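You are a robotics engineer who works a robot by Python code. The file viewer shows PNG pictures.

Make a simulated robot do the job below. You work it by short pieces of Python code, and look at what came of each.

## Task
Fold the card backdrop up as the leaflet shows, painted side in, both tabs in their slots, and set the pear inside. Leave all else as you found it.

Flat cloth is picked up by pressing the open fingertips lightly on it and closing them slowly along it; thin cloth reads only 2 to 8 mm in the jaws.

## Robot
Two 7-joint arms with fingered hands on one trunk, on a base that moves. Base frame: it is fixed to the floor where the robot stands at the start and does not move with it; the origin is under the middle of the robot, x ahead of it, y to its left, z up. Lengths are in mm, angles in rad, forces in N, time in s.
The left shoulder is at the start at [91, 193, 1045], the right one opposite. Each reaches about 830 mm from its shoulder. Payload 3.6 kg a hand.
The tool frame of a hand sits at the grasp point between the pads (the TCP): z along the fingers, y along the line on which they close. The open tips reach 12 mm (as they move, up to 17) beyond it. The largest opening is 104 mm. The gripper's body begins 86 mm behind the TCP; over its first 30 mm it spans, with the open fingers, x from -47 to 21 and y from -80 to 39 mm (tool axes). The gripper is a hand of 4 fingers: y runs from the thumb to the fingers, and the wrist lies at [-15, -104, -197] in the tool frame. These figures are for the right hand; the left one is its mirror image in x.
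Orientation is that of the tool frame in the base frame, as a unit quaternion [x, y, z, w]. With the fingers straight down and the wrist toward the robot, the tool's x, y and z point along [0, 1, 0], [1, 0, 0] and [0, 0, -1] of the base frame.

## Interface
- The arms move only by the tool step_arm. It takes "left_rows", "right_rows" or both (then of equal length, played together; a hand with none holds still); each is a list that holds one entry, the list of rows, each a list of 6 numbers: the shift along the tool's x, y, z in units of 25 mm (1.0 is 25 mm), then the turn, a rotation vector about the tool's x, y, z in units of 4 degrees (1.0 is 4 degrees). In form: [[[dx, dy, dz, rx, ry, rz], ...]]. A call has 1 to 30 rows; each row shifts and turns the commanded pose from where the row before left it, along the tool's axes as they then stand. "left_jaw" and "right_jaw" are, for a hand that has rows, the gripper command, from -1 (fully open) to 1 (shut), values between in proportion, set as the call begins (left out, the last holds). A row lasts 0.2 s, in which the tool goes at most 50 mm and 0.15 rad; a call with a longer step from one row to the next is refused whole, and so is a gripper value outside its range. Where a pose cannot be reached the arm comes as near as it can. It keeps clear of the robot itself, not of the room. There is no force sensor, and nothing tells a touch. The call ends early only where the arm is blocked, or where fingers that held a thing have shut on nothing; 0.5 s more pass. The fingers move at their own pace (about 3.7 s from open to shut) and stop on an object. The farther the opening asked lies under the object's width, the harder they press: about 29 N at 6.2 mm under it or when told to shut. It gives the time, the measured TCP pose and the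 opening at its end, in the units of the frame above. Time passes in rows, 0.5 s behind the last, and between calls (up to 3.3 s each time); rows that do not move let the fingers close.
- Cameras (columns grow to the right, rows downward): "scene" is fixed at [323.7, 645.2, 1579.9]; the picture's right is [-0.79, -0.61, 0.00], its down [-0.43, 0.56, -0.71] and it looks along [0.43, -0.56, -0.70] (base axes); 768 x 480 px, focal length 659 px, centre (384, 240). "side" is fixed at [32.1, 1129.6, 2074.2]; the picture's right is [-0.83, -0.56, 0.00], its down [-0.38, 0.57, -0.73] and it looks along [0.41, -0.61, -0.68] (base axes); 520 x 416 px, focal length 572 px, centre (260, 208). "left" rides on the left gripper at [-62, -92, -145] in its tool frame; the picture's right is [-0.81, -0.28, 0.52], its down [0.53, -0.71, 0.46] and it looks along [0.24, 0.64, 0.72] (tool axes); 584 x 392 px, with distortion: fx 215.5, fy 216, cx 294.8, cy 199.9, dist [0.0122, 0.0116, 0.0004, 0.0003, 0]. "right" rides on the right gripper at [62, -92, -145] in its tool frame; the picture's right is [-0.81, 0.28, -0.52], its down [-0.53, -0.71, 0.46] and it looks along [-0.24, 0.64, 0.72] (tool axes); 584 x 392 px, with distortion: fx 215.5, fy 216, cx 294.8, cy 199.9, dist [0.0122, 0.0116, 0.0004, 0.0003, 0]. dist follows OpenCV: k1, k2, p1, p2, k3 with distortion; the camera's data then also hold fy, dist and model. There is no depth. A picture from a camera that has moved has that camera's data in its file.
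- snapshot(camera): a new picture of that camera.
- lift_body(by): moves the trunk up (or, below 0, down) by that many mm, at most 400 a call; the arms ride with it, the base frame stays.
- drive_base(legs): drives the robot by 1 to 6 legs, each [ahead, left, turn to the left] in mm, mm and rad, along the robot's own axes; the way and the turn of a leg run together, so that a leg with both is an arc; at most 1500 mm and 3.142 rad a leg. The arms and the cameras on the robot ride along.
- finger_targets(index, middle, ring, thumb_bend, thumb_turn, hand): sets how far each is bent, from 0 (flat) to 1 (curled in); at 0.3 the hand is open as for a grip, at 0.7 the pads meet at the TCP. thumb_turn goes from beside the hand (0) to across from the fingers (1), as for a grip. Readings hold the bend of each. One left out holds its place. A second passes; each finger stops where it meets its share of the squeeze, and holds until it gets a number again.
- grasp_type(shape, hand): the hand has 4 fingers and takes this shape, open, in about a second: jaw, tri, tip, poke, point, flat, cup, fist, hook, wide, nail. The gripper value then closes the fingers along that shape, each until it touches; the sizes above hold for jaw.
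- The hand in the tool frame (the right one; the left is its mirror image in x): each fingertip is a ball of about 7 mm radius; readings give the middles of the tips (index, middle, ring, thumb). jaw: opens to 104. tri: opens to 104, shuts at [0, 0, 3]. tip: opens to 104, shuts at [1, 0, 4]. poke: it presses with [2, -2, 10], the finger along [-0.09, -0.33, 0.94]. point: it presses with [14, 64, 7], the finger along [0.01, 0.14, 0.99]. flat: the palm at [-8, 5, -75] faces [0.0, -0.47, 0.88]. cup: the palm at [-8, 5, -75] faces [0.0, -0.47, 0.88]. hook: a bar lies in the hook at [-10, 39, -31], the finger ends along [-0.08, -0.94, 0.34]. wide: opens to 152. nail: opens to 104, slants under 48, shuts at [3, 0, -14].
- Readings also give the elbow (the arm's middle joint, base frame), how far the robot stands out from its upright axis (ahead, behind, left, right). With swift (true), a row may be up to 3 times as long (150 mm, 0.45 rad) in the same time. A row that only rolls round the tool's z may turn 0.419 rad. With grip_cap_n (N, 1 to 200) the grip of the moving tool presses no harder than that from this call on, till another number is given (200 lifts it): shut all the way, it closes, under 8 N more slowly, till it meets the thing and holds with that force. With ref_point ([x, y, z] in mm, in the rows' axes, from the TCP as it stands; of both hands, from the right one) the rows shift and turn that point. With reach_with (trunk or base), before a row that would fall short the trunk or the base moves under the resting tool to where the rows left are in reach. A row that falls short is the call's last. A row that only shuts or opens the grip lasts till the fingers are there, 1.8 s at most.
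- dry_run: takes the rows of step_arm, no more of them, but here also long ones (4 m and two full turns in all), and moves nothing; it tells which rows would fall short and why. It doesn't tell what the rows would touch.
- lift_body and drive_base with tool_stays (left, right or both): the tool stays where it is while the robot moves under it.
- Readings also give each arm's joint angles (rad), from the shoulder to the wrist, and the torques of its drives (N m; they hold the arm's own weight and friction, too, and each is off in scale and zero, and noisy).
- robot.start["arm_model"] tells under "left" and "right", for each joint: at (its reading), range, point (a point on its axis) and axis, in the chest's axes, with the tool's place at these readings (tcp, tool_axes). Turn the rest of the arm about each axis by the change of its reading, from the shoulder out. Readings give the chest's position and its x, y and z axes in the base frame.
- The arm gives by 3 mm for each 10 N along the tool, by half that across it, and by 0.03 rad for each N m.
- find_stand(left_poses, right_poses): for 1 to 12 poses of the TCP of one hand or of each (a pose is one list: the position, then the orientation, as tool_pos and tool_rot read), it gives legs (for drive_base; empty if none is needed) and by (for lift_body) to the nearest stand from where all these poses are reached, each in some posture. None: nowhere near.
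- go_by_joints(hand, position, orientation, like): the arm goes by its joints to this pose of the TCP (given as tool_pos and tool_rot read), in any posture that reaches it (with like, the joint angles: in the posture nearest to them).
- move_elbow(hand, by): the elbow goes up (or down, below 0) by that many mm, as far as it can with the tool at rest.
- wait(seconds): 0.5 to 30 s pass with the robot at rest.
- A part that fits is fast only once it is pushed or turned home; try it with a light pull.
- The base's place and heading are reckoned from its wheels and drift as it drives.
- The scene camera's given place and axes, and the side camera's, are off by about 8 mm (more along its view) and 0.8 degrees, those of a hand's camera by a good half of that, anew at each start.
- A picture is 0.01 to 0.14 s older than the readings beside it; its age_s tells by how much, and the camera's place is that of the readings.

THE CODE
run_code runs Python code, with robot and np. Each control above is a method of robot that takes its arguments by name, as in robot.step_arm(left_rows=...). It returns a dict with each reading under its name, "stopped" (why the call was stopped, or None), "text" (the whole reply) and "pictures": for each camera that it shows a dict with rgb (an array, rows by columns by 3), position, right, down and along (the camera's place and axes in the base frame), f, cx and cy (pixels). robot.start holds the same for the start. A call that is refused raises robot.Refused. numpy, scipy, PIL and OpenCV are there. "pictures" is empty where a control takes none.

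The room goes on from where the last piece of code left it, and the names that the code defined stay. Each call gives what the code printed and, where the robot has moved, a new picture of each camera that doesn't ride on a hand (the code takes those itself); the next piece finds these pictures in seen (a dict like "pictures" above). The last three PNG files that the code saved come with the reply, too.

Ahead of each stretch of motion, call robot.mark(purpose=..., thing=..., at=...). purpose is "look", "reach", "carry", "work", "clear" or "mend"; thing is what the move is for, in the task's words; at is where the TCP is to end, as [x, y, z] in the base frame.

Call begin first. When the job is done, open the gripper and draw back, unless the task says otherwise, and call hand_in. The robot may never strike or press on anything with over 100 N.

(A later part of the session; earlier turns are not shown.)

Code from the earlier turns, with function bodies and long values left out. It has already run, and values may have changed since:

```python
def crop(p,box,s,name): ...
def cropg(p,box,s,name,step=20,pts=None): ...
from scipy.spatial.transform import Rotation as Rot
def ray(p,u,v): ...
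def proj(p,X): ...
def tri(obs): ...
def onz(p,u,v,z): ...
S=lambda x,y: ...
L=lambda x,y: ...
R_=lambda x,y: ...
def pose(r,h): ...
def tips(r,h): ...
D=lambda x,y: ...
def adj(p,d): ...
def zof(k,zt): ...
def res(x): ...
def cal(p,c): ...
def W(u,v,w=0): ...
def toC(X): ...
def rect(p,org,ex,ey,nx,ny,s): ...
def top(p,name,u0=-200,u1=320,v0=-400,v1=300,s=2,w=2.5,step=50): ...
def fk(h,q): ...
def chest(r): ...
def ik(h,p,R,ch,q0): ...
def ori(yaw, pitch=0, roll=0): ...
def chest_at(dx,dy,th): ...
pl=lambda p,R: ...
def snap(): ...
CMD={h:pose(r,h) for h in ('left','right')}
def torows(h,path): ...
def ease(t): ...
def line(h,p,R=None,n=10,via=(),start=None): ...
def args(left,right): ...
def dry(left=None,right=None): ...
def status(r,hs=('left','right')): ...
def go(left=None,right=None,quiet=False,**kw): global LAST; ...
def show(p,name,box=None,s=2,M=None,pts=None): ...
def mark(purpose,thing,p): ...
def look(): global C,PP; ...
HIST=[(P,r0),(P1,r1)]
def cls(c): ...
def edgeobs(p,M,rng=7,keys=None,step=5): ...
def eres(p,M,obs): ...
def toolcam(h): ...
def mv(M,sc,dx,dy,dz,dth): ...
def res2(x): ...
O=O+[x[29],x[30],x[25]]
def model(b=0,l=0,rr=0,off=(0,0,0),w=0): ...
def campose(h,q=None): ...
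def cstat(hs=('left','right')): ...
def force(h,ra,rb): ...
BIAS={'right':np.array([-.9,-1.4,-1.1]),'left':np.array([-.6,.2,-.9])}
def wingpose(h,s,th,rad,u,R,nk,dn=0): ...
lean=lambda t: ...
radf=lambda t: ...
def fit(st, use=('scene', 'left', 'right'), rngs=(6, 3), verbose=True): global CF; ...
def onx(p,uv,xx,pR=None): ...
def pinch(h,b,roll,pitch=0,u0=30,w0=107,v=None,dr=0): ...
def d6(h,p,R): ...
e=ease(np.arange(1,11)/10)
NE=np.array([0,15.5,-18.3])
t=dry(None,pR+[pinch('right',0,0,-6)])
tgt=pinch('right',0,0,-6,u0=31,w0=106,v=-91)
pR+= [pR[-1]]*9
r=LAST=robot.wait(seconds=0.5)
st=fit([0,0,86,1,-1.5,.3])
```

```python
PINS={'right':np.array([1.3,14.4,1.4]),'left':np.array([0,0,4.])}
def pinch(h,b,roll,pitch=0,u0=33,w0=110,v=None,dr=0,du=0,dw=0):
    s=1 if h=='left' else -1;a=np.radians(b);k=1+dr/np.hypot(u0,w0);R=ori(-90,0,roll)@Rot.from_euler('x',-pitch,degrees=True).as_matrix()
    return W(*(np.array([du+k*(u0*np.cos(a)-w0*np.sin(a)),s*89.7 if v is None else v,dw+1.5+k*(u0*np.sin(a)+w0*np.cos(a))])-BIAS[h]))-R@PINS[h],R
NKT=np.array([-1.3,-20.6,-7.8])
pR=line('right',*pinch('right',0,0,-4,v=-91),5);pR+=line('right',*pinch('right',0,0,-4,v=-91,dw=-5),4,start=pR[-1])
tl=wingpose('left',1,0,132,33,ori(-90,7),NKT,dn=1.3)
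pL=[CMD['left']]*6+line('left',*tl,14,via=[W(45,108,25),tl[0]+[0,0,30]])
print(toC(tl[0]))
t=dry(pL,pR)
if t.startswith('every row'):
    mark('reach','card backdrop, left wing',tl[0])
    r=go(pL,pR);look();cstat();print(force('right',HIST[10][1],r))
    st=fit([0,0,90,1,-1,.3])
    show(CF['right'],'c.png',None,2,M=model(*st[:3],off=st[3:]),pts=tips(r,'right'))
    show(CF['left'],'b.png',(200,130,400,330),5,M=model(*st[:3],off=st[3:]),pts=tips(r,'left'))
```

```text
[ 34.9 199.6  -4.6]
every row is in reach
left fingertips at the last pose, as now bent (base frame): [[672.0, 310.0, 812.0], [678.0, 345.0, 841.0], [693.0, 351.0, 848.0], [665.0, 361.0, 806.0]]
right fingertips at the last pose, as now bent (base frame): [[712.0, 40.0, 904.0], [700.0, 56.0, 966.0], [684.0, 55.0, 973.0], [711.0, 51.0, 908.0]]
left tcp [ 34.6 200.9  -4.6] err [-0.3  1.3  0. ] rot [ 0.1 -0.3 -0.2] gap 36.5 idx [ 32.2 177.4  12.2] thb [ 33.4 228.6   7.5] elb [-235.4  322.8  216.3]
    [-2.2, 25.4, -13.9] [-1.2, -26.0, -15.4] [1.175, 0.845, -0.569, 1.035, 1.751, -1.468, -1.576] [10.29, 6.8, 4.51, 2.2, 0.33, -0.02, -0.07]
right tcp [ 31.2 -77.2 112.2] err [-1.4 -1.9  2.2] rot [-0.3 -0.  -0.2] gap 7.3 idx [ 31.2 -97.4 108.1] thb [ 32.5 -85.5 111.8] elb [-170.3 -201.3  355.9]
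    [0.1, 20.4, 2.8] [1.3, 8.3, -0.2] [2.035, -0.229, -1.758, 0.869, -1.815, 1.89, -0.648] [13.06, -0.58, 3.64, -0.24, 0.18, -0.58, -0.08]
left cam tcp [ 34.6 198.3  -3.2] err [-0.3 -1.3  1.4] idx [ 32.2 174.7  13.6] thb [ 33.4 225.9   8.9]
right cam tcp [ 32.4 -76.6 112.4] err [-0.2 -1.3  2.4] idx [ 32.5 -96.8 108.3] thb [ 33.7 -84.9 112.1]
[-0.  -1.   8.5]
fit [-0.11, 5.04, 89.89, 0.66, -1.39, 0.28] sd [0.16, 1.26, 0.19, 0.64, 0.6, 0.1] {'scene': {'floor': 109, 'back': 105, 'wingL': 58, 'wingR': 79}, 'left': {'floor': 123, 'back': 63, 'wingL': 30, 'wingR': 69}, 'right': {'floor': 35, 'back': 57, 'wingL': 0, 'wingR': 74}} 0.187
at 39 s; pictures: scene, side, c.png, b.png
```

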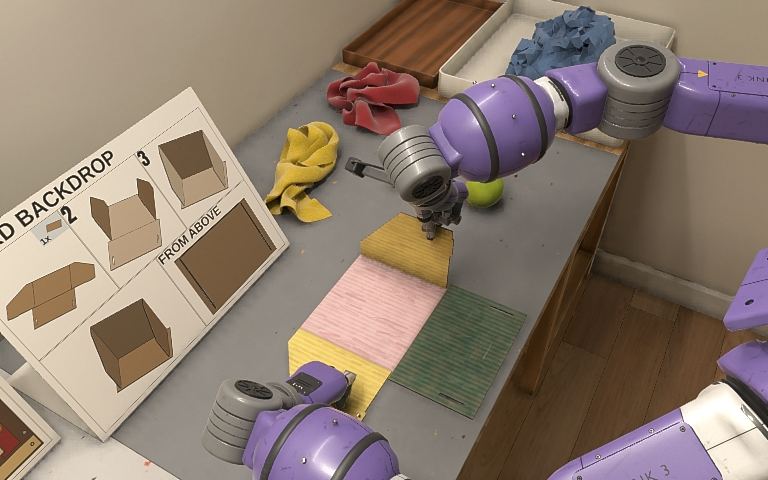

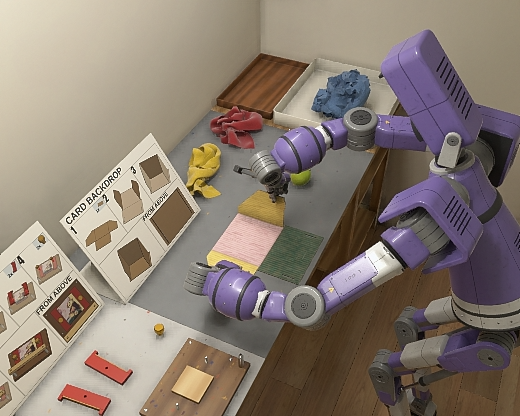

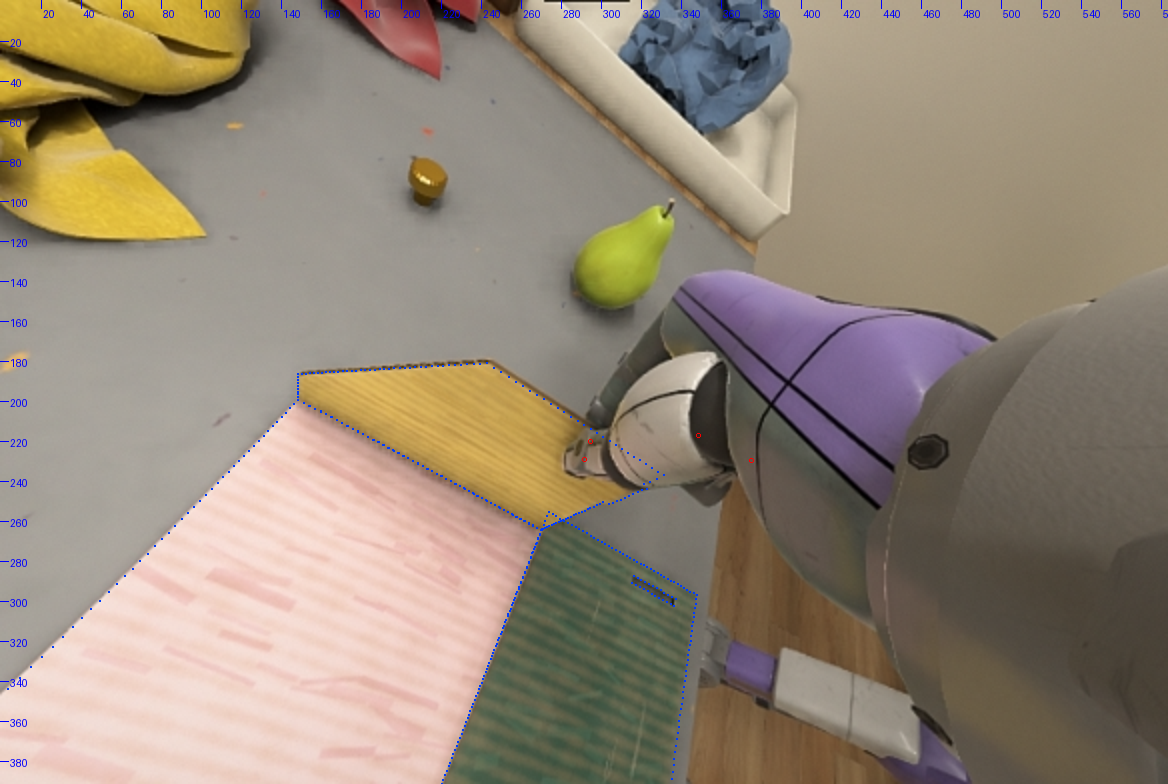

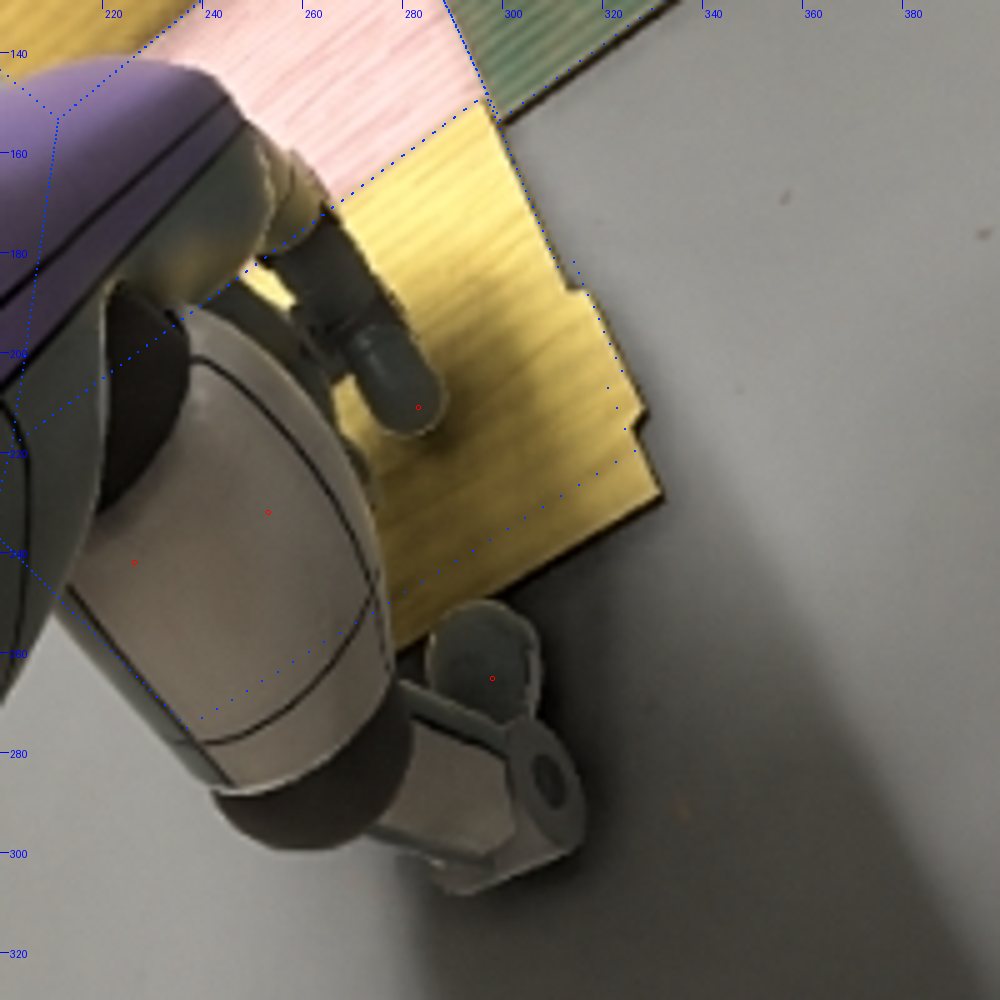

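```python
def cls(c):
    r_,g,b=c;s=r_+g+b+1e-6
    if (g-b)/s>0.10 and r_>=g*0.98 and s>130: return 'wing'
    if g>r_*0.97 and (g-b)/s>0.035 and s>100: return 'floor'
    if r_>120 and (r_-g)/s>0.02 and abs(g-b)/s<0.05 and (r_-g)>1.5*(g-b): return 'back'
    return ''
RL=ori(-90,7)
pL=[wingpose('left',1,0,132-12*a,33,RL,NKT,dn=1.3) for a in ease(np.arange(1,7)/6)]
pL+=[wingpose('left',1,t,120,33,RL,NKT) for t in [0,1,2.5,4.5,7,9.5,11,12]]
mark('work','card backdrop, left wing',pL[-1][0])
r=go(pL);look();cstat(['left'])
for g in (0,12): st=fit([0,g,90,1,-1,.3])
show(CF['left'],'b.png',(200,130,400,330),5,M=model(*st[:3],off=st[3:]),pts=tips(r,'left'))
```

```text
left tcp [ 33.1 184.2  21.8] err [-1.8 -0.7  0.2] rot [-0.1  0.1  0.1] gap 36.3 idx [ 31.  160.8  38.7] thb [ 31.8 211.3  33.7] elb [-239.7  327.5  216.3]
    [-2.2, 25.4, -13.9] [-1.3, -25.4, -15.2] [1.175, 0.864, -0.557, 1.141, 1.751, -1.473, -1.471] [12.22, 7.53, 5.79, 2.89, 0.81, 0.04, 0.0]
left cam tcp [ 33.4 184.2  20.9] err [-1.5 -0.8 -0.8] idx [ 31.2 160.7  37.8] thb [ 32.1 211.3  32.8]
fit [-0.12, 0.3, 92.26, 1.16, -5.11, 0.29] sd [0.17, 0.42, 0.18, 0.66, 0.6, 0.09] {'scene': {'floor': 111, 'back': 126, 'wingL': 48, 'wingR': 79}, 'left': {'floor': 117, 'back': 61, 'wingL': 32, 'wingR': 60}, 'right': {'floor': 30, 'back': 69, 'wingL': 0, 'wingR': 73}} 0.204
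fit [-0.05, 7.44, 92.14, 0.92, -5.22, 0.44] sd [0.17, 1.46, 0.18, 0.66, 0.6, 0.1] {'scene': {'floor': 112, 'back': 126, 'wingL': 49, 'wingR': 79}, 'left': {'floor': 116, 'back': 61, 'wingL': 25, 'wingR': 60}, 'right': {'floor': 32, 'back': 69, 'wingL': 0, 'wingR': 73}} 0.189
at 42 s; pictures: scene, side, b.png
```

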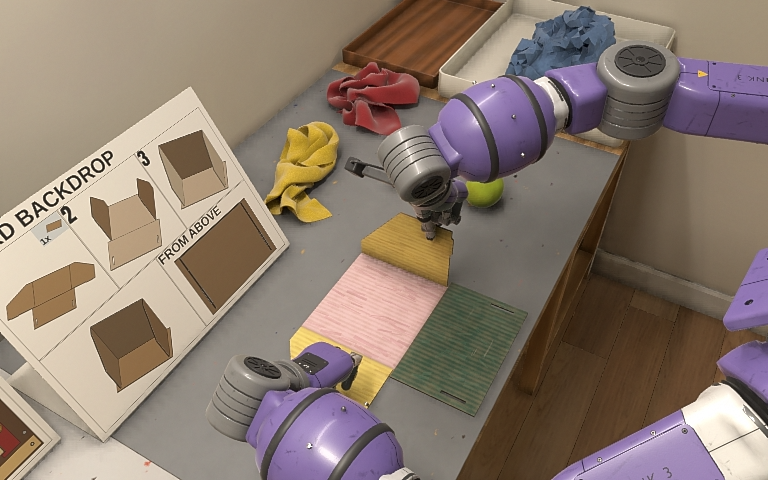

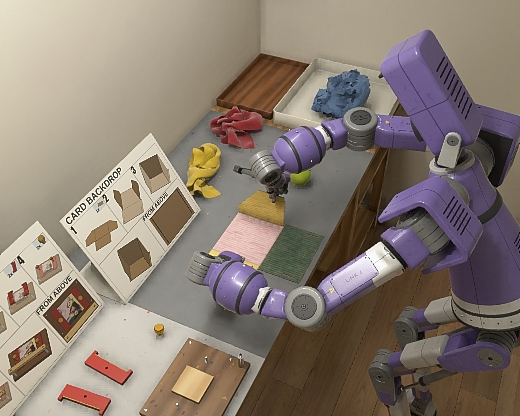

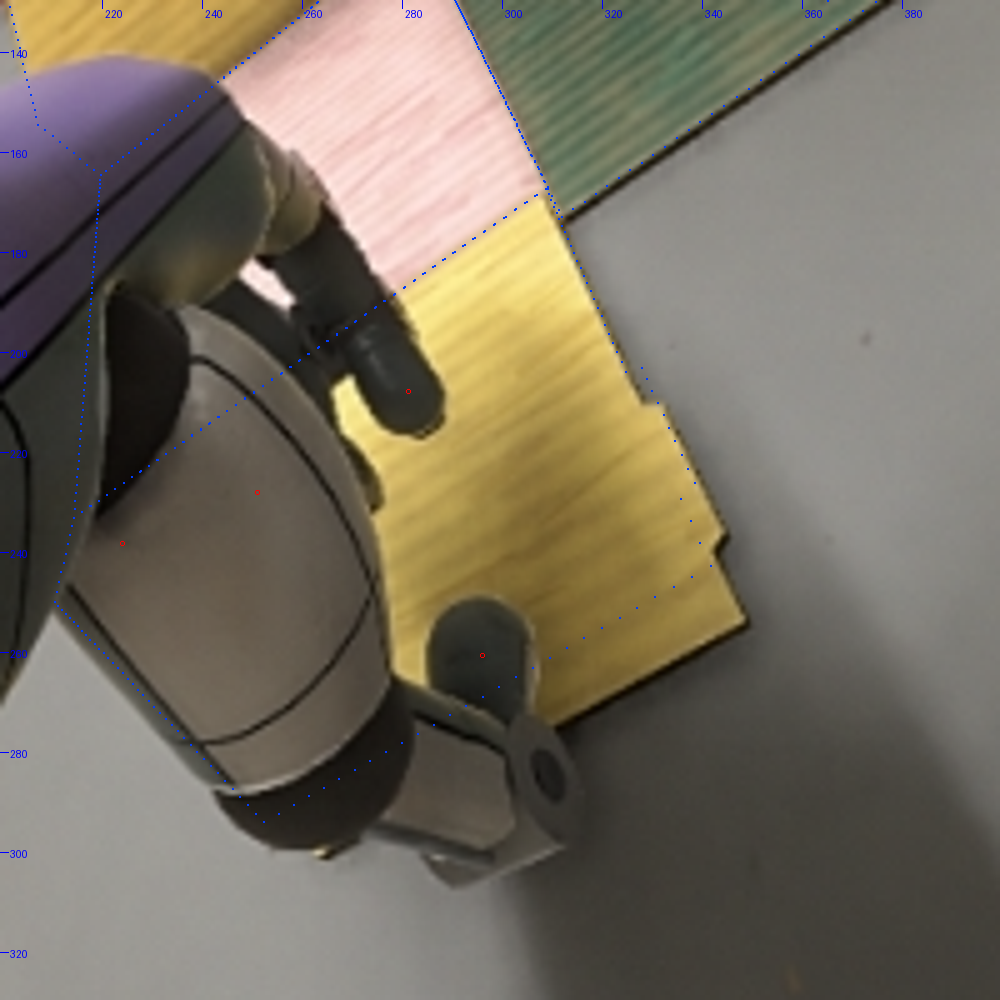

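```python
status(r,['right']);cstat(['right']);print(force('right',HIST[10][1],r),r['right_bend'])
st=fit([0,0,92,1,-5,.3])
show(CF['right'],'c.png',(0,200,330,392),4,M=model(*st[:3],off=st[3:]),pts=tips(r,'left'))
show(CF['scene'],'a.png',(280,320,420,440),8,M=model(*st[:3],off=st[3:]),pts=tips(r,'left'))
show(CF['left'],'b.png',(150,0,350,130),6,M=model(*st[:3],off=st[3:]),pts=tips(r,'right'))
```

```text
right tcp [ 31.6 -77.2 112.2] err [-1.  -1.9  2.2] rot [-0.3 -0.  -0.2] gap 7.3 idx [ 31.7 -97.4 108.1] thb [ 33.7 -83.9 110.7] elb [-170.3 -201.3  355.9]
    [0.1, 20.4, 2.8] [2.1, 6.8, 1.0] [2.035, -0.229, -1.758, 0.869, -1.815, 1.888, -0.648] [12.76, -0.65, 3.48, -0.22, 0.37, -0.45, -0.07]
right cam tcp [ 32.7 -76.6 112.4] err [ 0.1 -1.3  2.4] idx [ 32.8 -96.8 108.3] thb [ 34.8 -83.3 111. ]
[ 0.8 -0.7  8.7] [0.6, 1.0, 1.0, 0.7, 1.0]
fit [-0.17, 0.28, 92.18, 1.18, -5.05, 0.28] sd [0.17, 0.41, 0.18, 0.66, 0.6, 0.09] {'scene': {'floor': 113, 'back': 126, 'wingL': 48, 'wingR': 79}, 'left': {'floor': 117, 'back': 61, 'wingL': 32, 'wingR': 60}, 'right': {'floor': 31, 'back': 69, 'wingL': 0, 'wingR': 73}} 0.199
at 42 s; pictures: c.png, a.png, b.png
```

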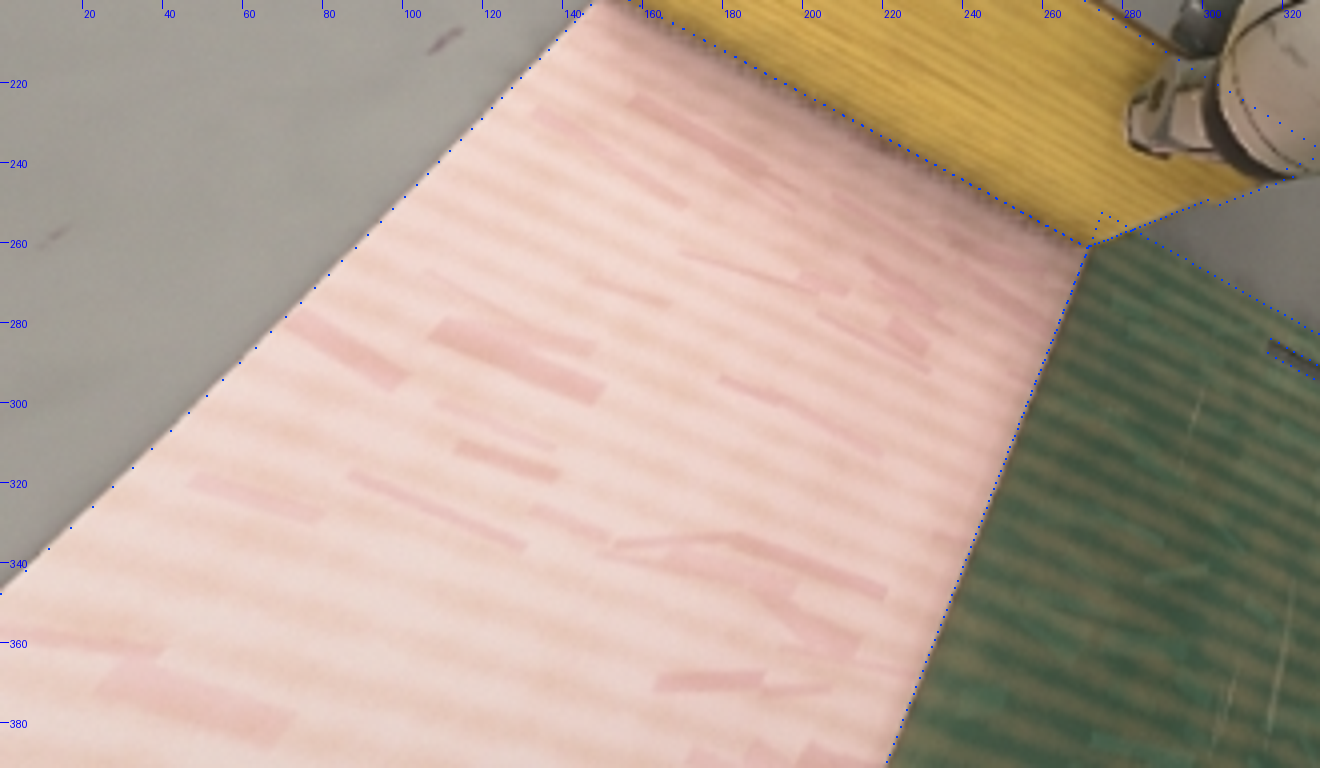

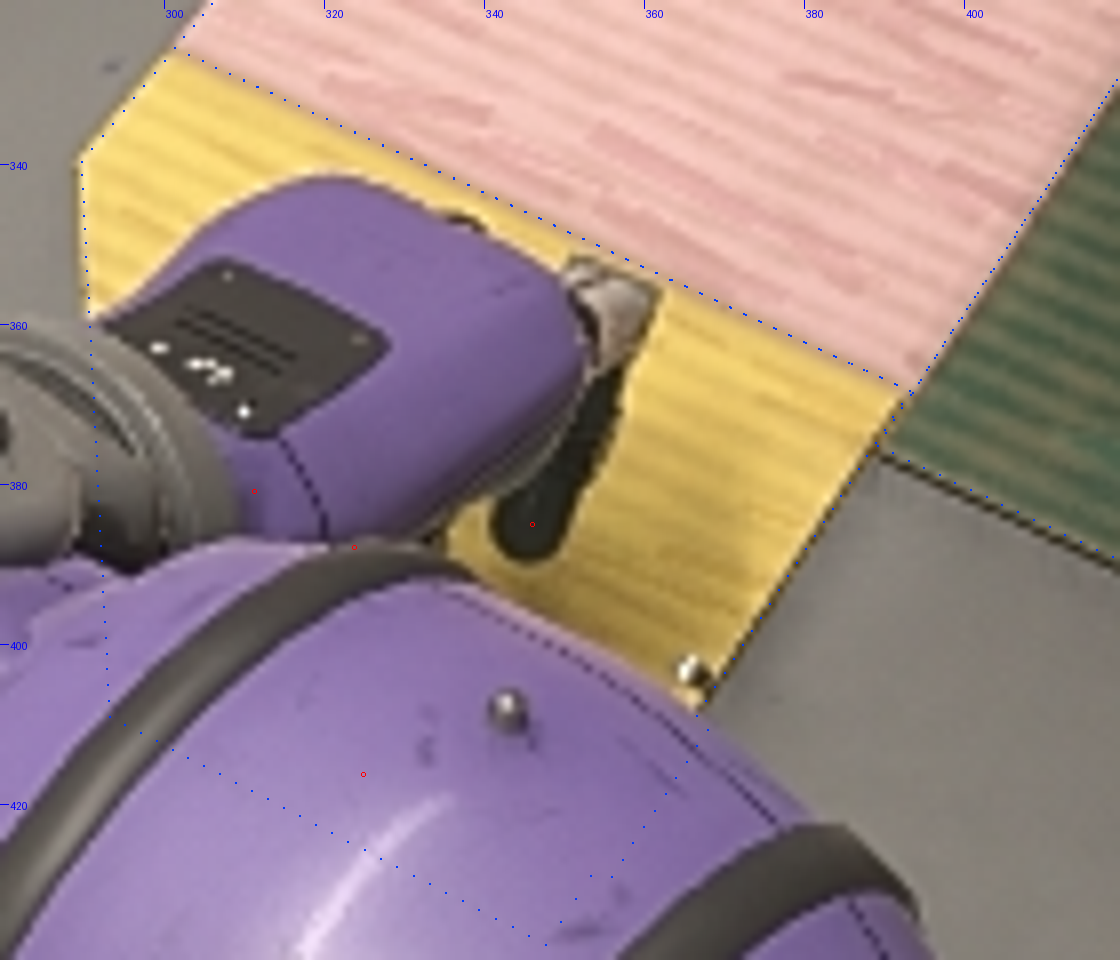

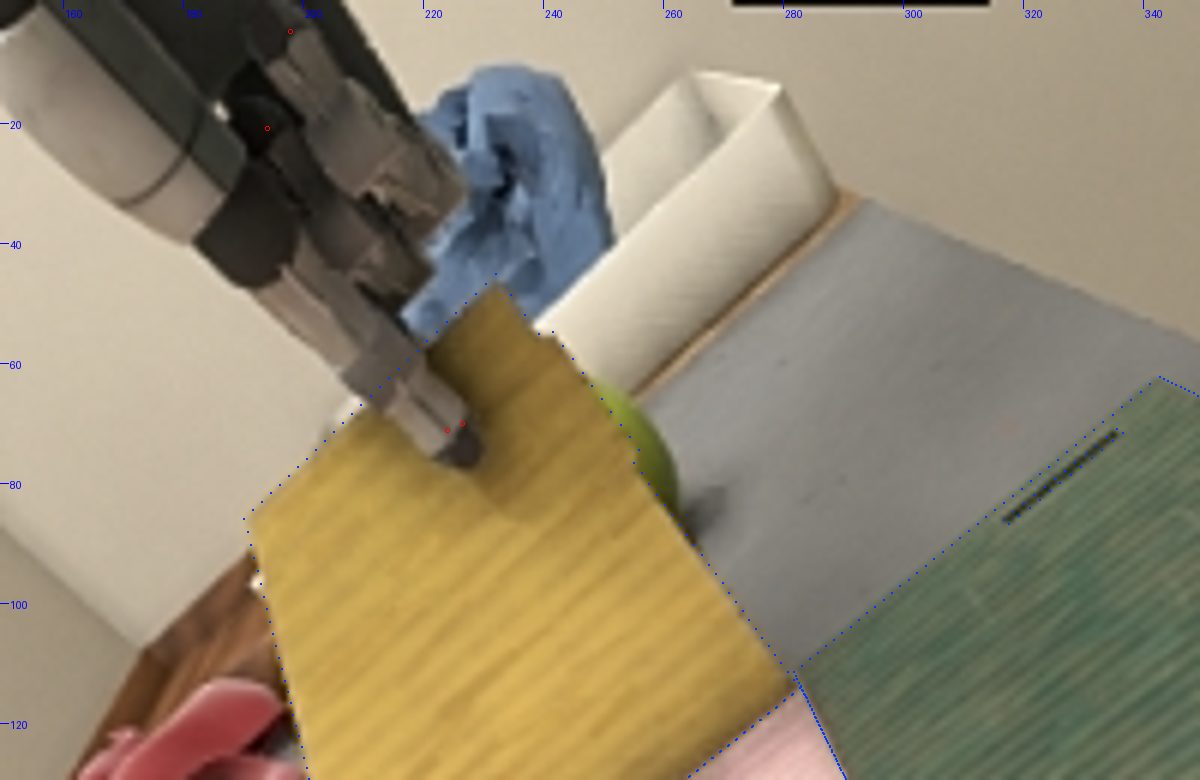

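```python
pR=line('right',*pinch('right',0,0,-7,v=-108,dw=-9.5),8)
pL=line('left',W(34,184,19),ori(-90,2),8)
mark('mend','card backdrop, left wing',pL[-1][0])
r=go(pL,pR,left_jaw=-0.154,grip_cap_n=24);look();cstat();print(force('right',HIST[10][1],r),r['left_bend'])
st=fit([0,0,84,1,-5,.3])
show(CF['left'],'b.png',(230,150,360,340),6,M=model(*st[:3],off=st[3:]),pts=tips(r,'left'))
show(CF['left'],'a.png',(150,0,350,130),6,M=model(*st[:3],off=st[3:]),pts=tips(r,'right'))
```

```text
left tcp [ 33.7 184.7  19.2] err [-0.3  0.7  0.2] rot [-0.4  0.1  0.2] gap 60.0 idx [ 34.3 148.3  25.6] thb [ 33.4 222.3  23.4] elb [-240.6  329.   224.3]
    [0.5, 36.6, -4.9] [-0.2, -37.4, -5.8] [1.187, 0.871, -0.59, 1.197, 1.682, -1.457, -1.407] [13.16, 6.56, 5.72, 2.57, 0.61, 0.08, -0.02]
right tcp [ 33.1 -93.3 109. ] err [ 0.5 -0.8  2.7] rot [-0.3  0.2 -0.2] gap 8.1 idx [  36.  -100.3  108.5] thb [  24.1 -104.1  111.1] elb [-168.3 -230.3  357.3]
    [2.9, 7.0, -0.4] [-9.0, 10.5, -3.3] [2.033, -0.133, -1.737, 0.974, -1.801, 1.857, -0.63] [13.73, 0.42, 3.41, -0.44, 0.02, 0.16, -0.1]
left cam tcp [ 34.6 184.   18.6] err [ 0.6 -0.  -0.4] idx [ 35.1 147.6  25. ] thb [ 34.3 221.6  22.9]
right cam tcp [ 34.4 -93.6 108.4] err [ 1.8 -1.1  2.1] idx [  37.3 -100.6  107.9] thb [  25.4 -104.4  110.4]
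[1.6 1.1 6.3] [0.5, 0.93, 0.95, 0.38, 1.0]
fit [-7.32, 0.0, 88.72, -14.62, -27.29, 6.77] sd [0.98, 20.0, 2.5, 10.01, 3.07, 6.33] {'scene': {'floor': 0, 'back': 0, 'wingL': 0, 'wingR': 10}, 'left': {'floor': 0, 'back': 1, 'wingL': 0, 'wingR': 22}, 'right': {'floor': 0, 'back': 0, 'wingL': 0, 'wingR': 2}} 0.249
at 44 s; pictures: scene, side, b.png, a.png
```

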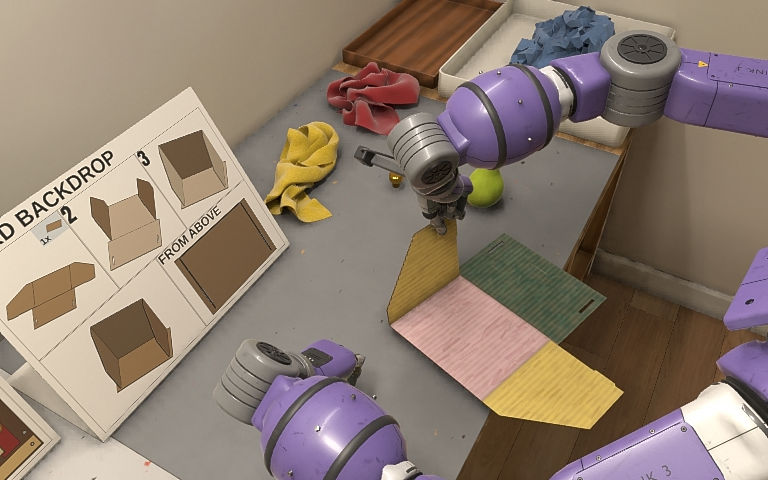

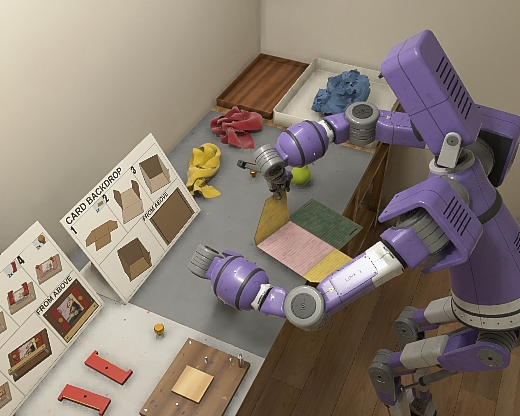

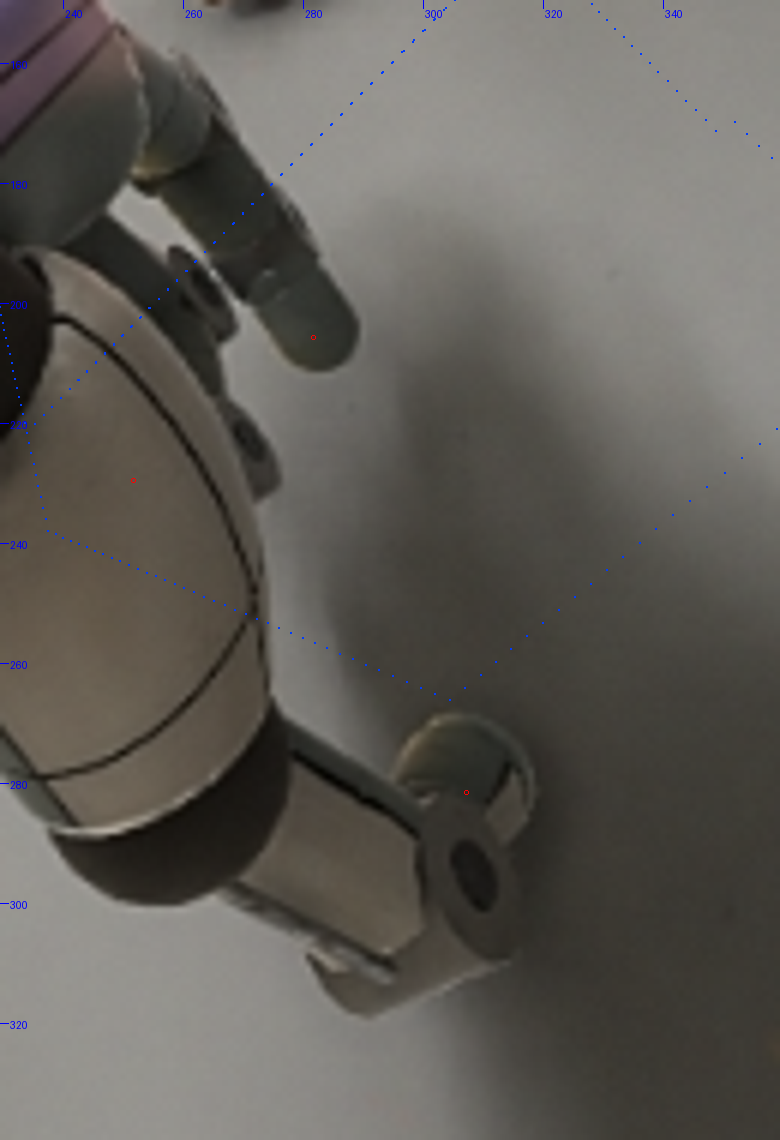

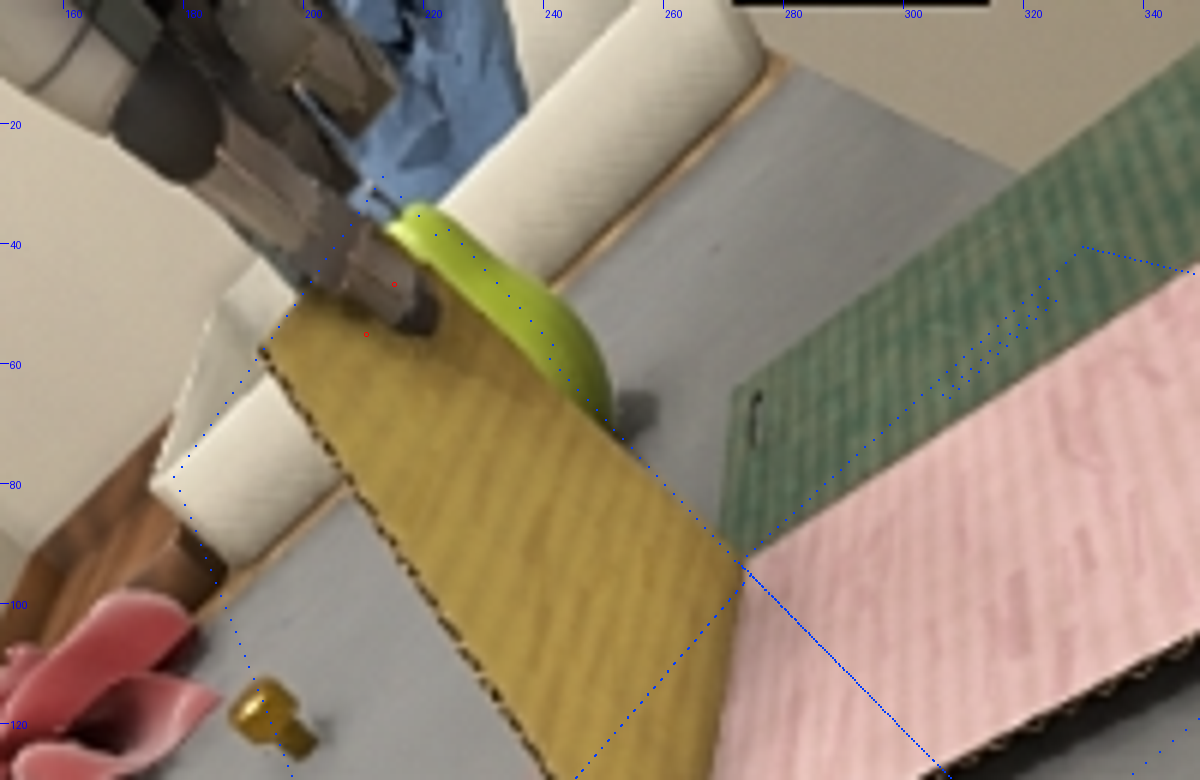

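```python
a=toC(onz(C['scene'],461,276,O[2]+2));b=toC(onz(C['scene'],549,341,O[2]+2));print(a,b)
yaw=np.degrees(np.arctan2(*(b-a)[1::-1]))-90
st=fit([0,0,88,*((a+b)/2)[:2],yaw],rngs=(7,5,3))
M=model(*st[:3],off=st[3:])
for k,v in M.items(): print(k,[toC(q).round(0).tolist() for q in v])
show(CF['left'],'a.png',None,2,M=M,pts=tips(r,'right'))
show(CF['right'],'b.png',None,2,M=M,pts=tips(r,'right'))
show(CF['scene'],'c.png',(360,160,640,440),4,M=M,pts=tips(r,'right'))
```

```text
[  -7.1 -125.6    2. ] [-174.3  -71.5    2. ]
fit [2.73, -0.15, 75.43, -89.9, -102.07, 73.42] sd [0.12, 0.88, 0.15, 0.67, 0.63, 0.09] {'scene': {'floor': 114, 'back': 126, 'wingL': 33, 'wingR': 77}, 'left': {'floor': 98, 'back': 126, 'wingL': 38, 'wingR': 75}, 'right': {'floor': 61, 'back': 58, 'wingL': 15, 'wingR': 51}} 0.147
floor [[-188.0, -73.0, 2.0], [-225.0, -198.0, 2.0], [-29.0, -256.0, 2.0], [8.0, -131.0, 2.0]]
back [[-175.0, -77.0, 2.0], [-130.0, 74.0, 10.0], [40.0, 23.0, 10.0], [-4.0, -128.0, 2.0]]
wingL [[-175.0, -76.0, 2.0], [-247.0, -55.0, 2.0], [-250.0, -57.0, 2.0], [-280.0, -48.0, 2.0], [-280.0, -45.0, 2.0], [-294.0, -41.0, 2.0], [-269.0, 41.0, 6.0], [-160.0, 83.0, 9.0], [-130.0, 74.0, 10.0]]
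slotL [[-195.0, -148.0, 2.0], [-205.0, -185.0, 2.0], [-210.0, -183.0, 2.0], [-199.0, -147.0, 2.0]]
wingR [[-4.0, -127.0, 2.0], [13.0, -136.0, 75.0], [12.0, -139.0, 76.0], [19.0, -142.0, 106.0], [21.0, -140.0, 108.0], [24.0, -141.0, 122.0], [48.0, -59.0, 126.0], [47.0, 20.0, 39.0], [40.0, 23.0, 10.0]]
slotR [[-28.0, -198.0, 2.0], [-38.0, -234.0, 2.0], [-34.0, -236.0, 2.0], [-23.0, -199.0, 2.0]]
at 44 s; pictures: a.png, b.png, c.png
```

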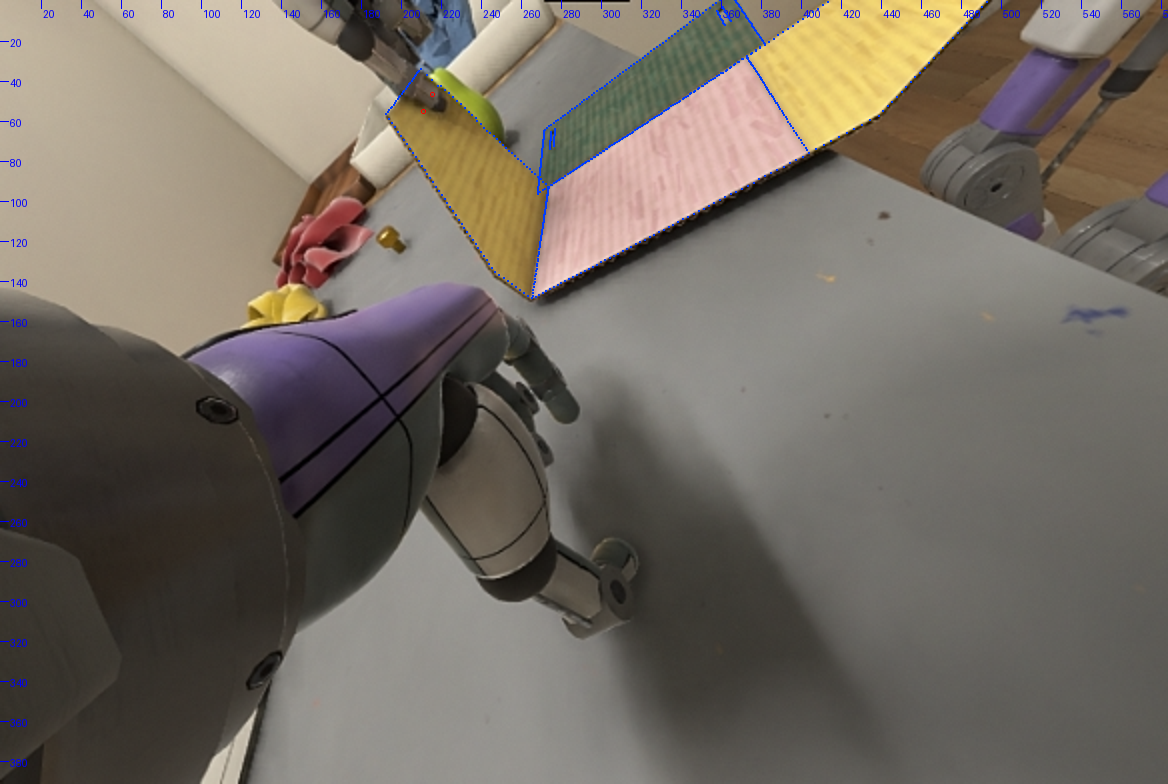

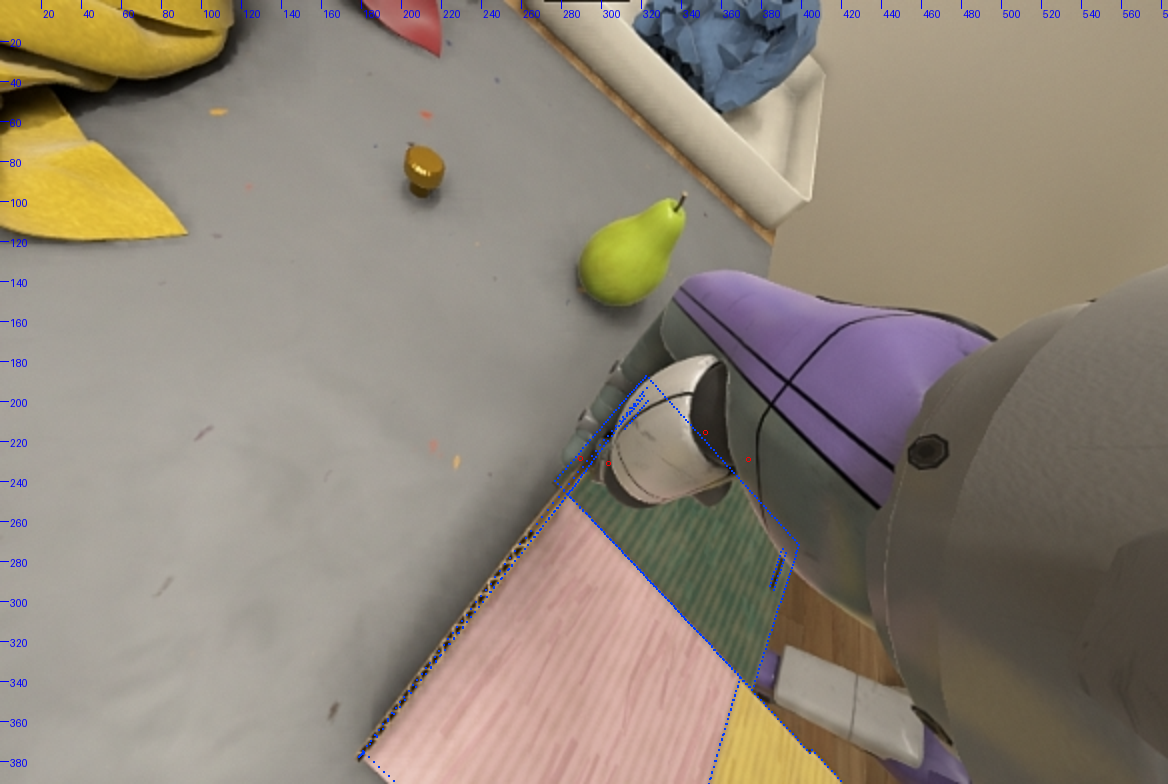

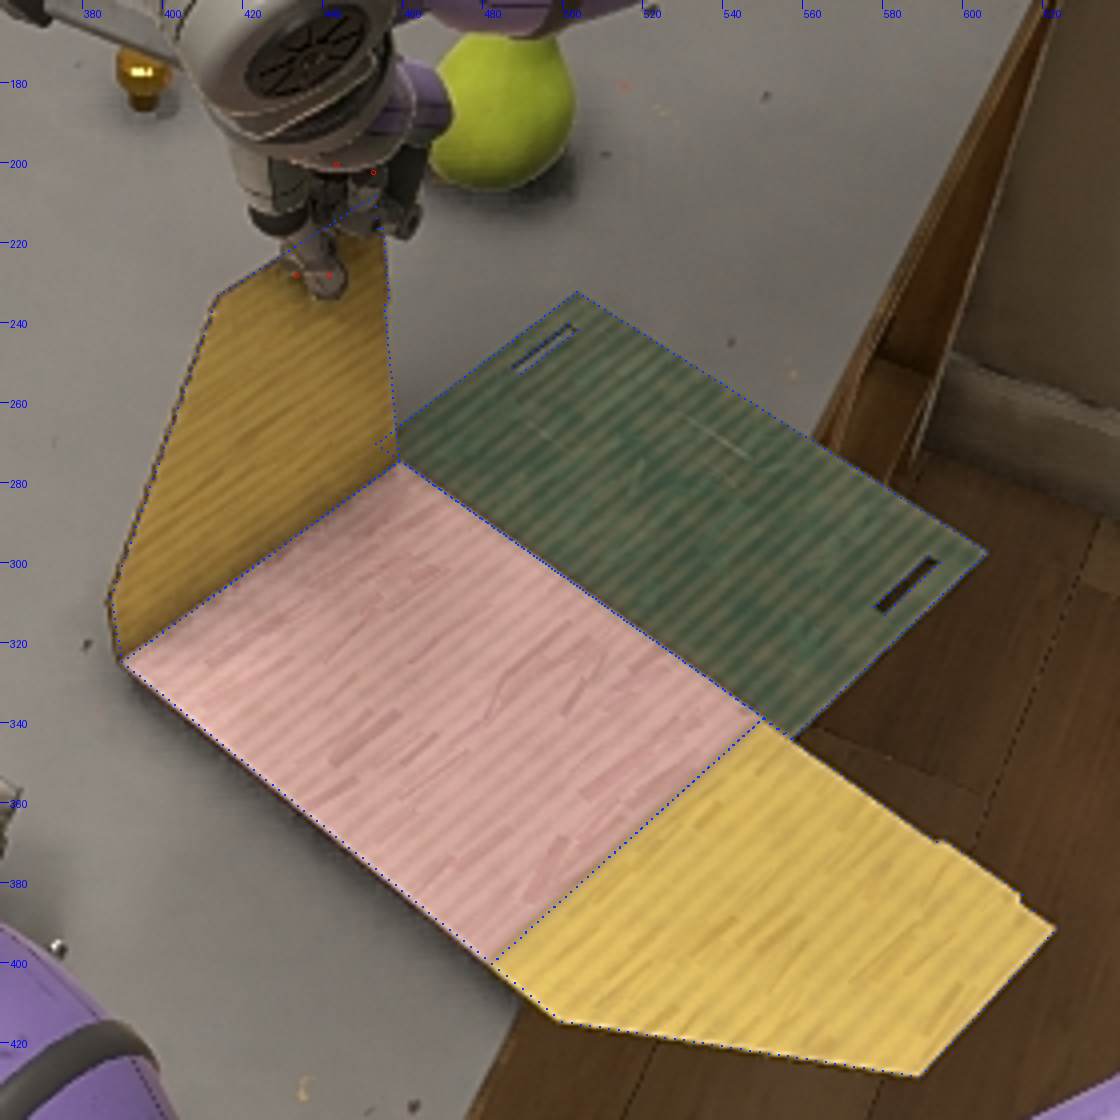

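```python
def cw(off,u,v,w):
    a=np.radians(off[2]);return np.array([off[0]+u*np.cos(a)-v*np.sin(a),off[1]+u*np.sin(a)+v*np.cos(a),w])
def hp(h,pc,R,nk=(0,0,0)): return W(*(np.array(pc)-BIAS[h]))-R@np.array(nk,float),R
def oriw(yaw,roll,pitch): return ori(yaw-90,0,roll)@Rot.from_euler('x',-pitch,degrees=True).as_matrix()
BIAS={'right':np.array([-.6,-1.6,-.9]),'left':np.array([-.4,0,-.5])}
off0=st[3:].copy();off1=np.array([-58,-25,37.])
tl=hp('left',cw(off0,75,15,8.5),ori(off0[2]-118))
pL=line('left',*tl,16,via=[W(0,175,65),W(-95,10,75),tl[0]+[0,0,35]])
e=ease(np.arange(1,15)/14)
pL2=[hp('left',cw(off0+(off1-off0)*a,75,15,8.5),ori(off0[2]+(off1[2]-off0[2])*a-118)) for a in e]
t=dry(pL+pL2)
if t.startswith('every row'):
    mark('mend','card backdrop',tl[0])
    r=go(pL,left_jaw=-1);status(r,['right']);look();cstat()
    st=fit([0,0,76,*off0],rngs=(7,5,3));M=model(*st[:3],off=st[3:])
    show(CF['left'],'a.png',None,2,M=M,pts=tips(r,'right'))
    show(CF['right'],'b.png',None,2,M=M,pts=tips(r,'right'))
```

```text
every row is in reach
left fingertips at the last pose, as now bent (base frame): [[665.0, 127.0, 814.0], [661.0, 169.0, 856.0], [675.0, 176.0, 864.0], [642.0, 198.0, 814.0]]
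left tcp [-82.9 -26.2  11.5] err [-0.4 -0.2  2.5] rot [-0.1 -0.  -0. ] gap 93.8 idx [-41.3 -68.3   9.5] thb [-124.1   18.    10.1] elb [-289.6  301.4  150.4]
    [-0.8, 59.2, 2.1] [2.5, -60.4, 1.3] [0.86, 0.738, -0.745, 2.18, 0.611, -1.227, 0.347] [7.21, 3.32, 3.34, 1.86, -0.17, -0.06, 0.01]
right tcp [ 34.3 -93.4 106.5] err [ 1.7 -0.9  0.2] rot [-0.3  0.2 -0.2] gap 8.1 idx [  37.4 -100.7  104.7] thb [  25.3 -104.1  108.6] elb [-166.9 -228.9  356.5]
    [3.1, 7.5, 0.9] [-9.0, 10.5, -3.3] [2.028, -0.134, -1.738, 0.97, -1.801, 1.854, -0.63] [15.94, 0.41, 3.97, -0.76, -0.28, 0.44, -0.09]
left cam tcp [-82.7 -26.7   9.9] err [-0.2 -0.8  0.9] idx [-41.1 -68.8   7.9] thb [-123.9   17.5    8.5]
right cam tcp [ 34.  -92.5 106.6] err [1.4 0.  0.3] idx [ 37.1 -99.8 104.8] thb [  25.  -103.3  108.7]
fit [-0.52, -18.95, 75.22, -92.2, -103.03, 72.47] sd [0.19, 7.02, 0.17, 0.59, 0.62, 0.1] {'scene': {'floor': 81, 'back': 58, 'wingL': 0, 'wingR': 77}, 'left': {'floor': 111, 'back': 71, 'wingL': 4, 'wingR': 26}, 'right': {'floor': 59, 'back': 51, 'wingL': 0, 'wingR': 61}} 0.173
at 49 s; pictures: scene, side, a.png, b.png
```

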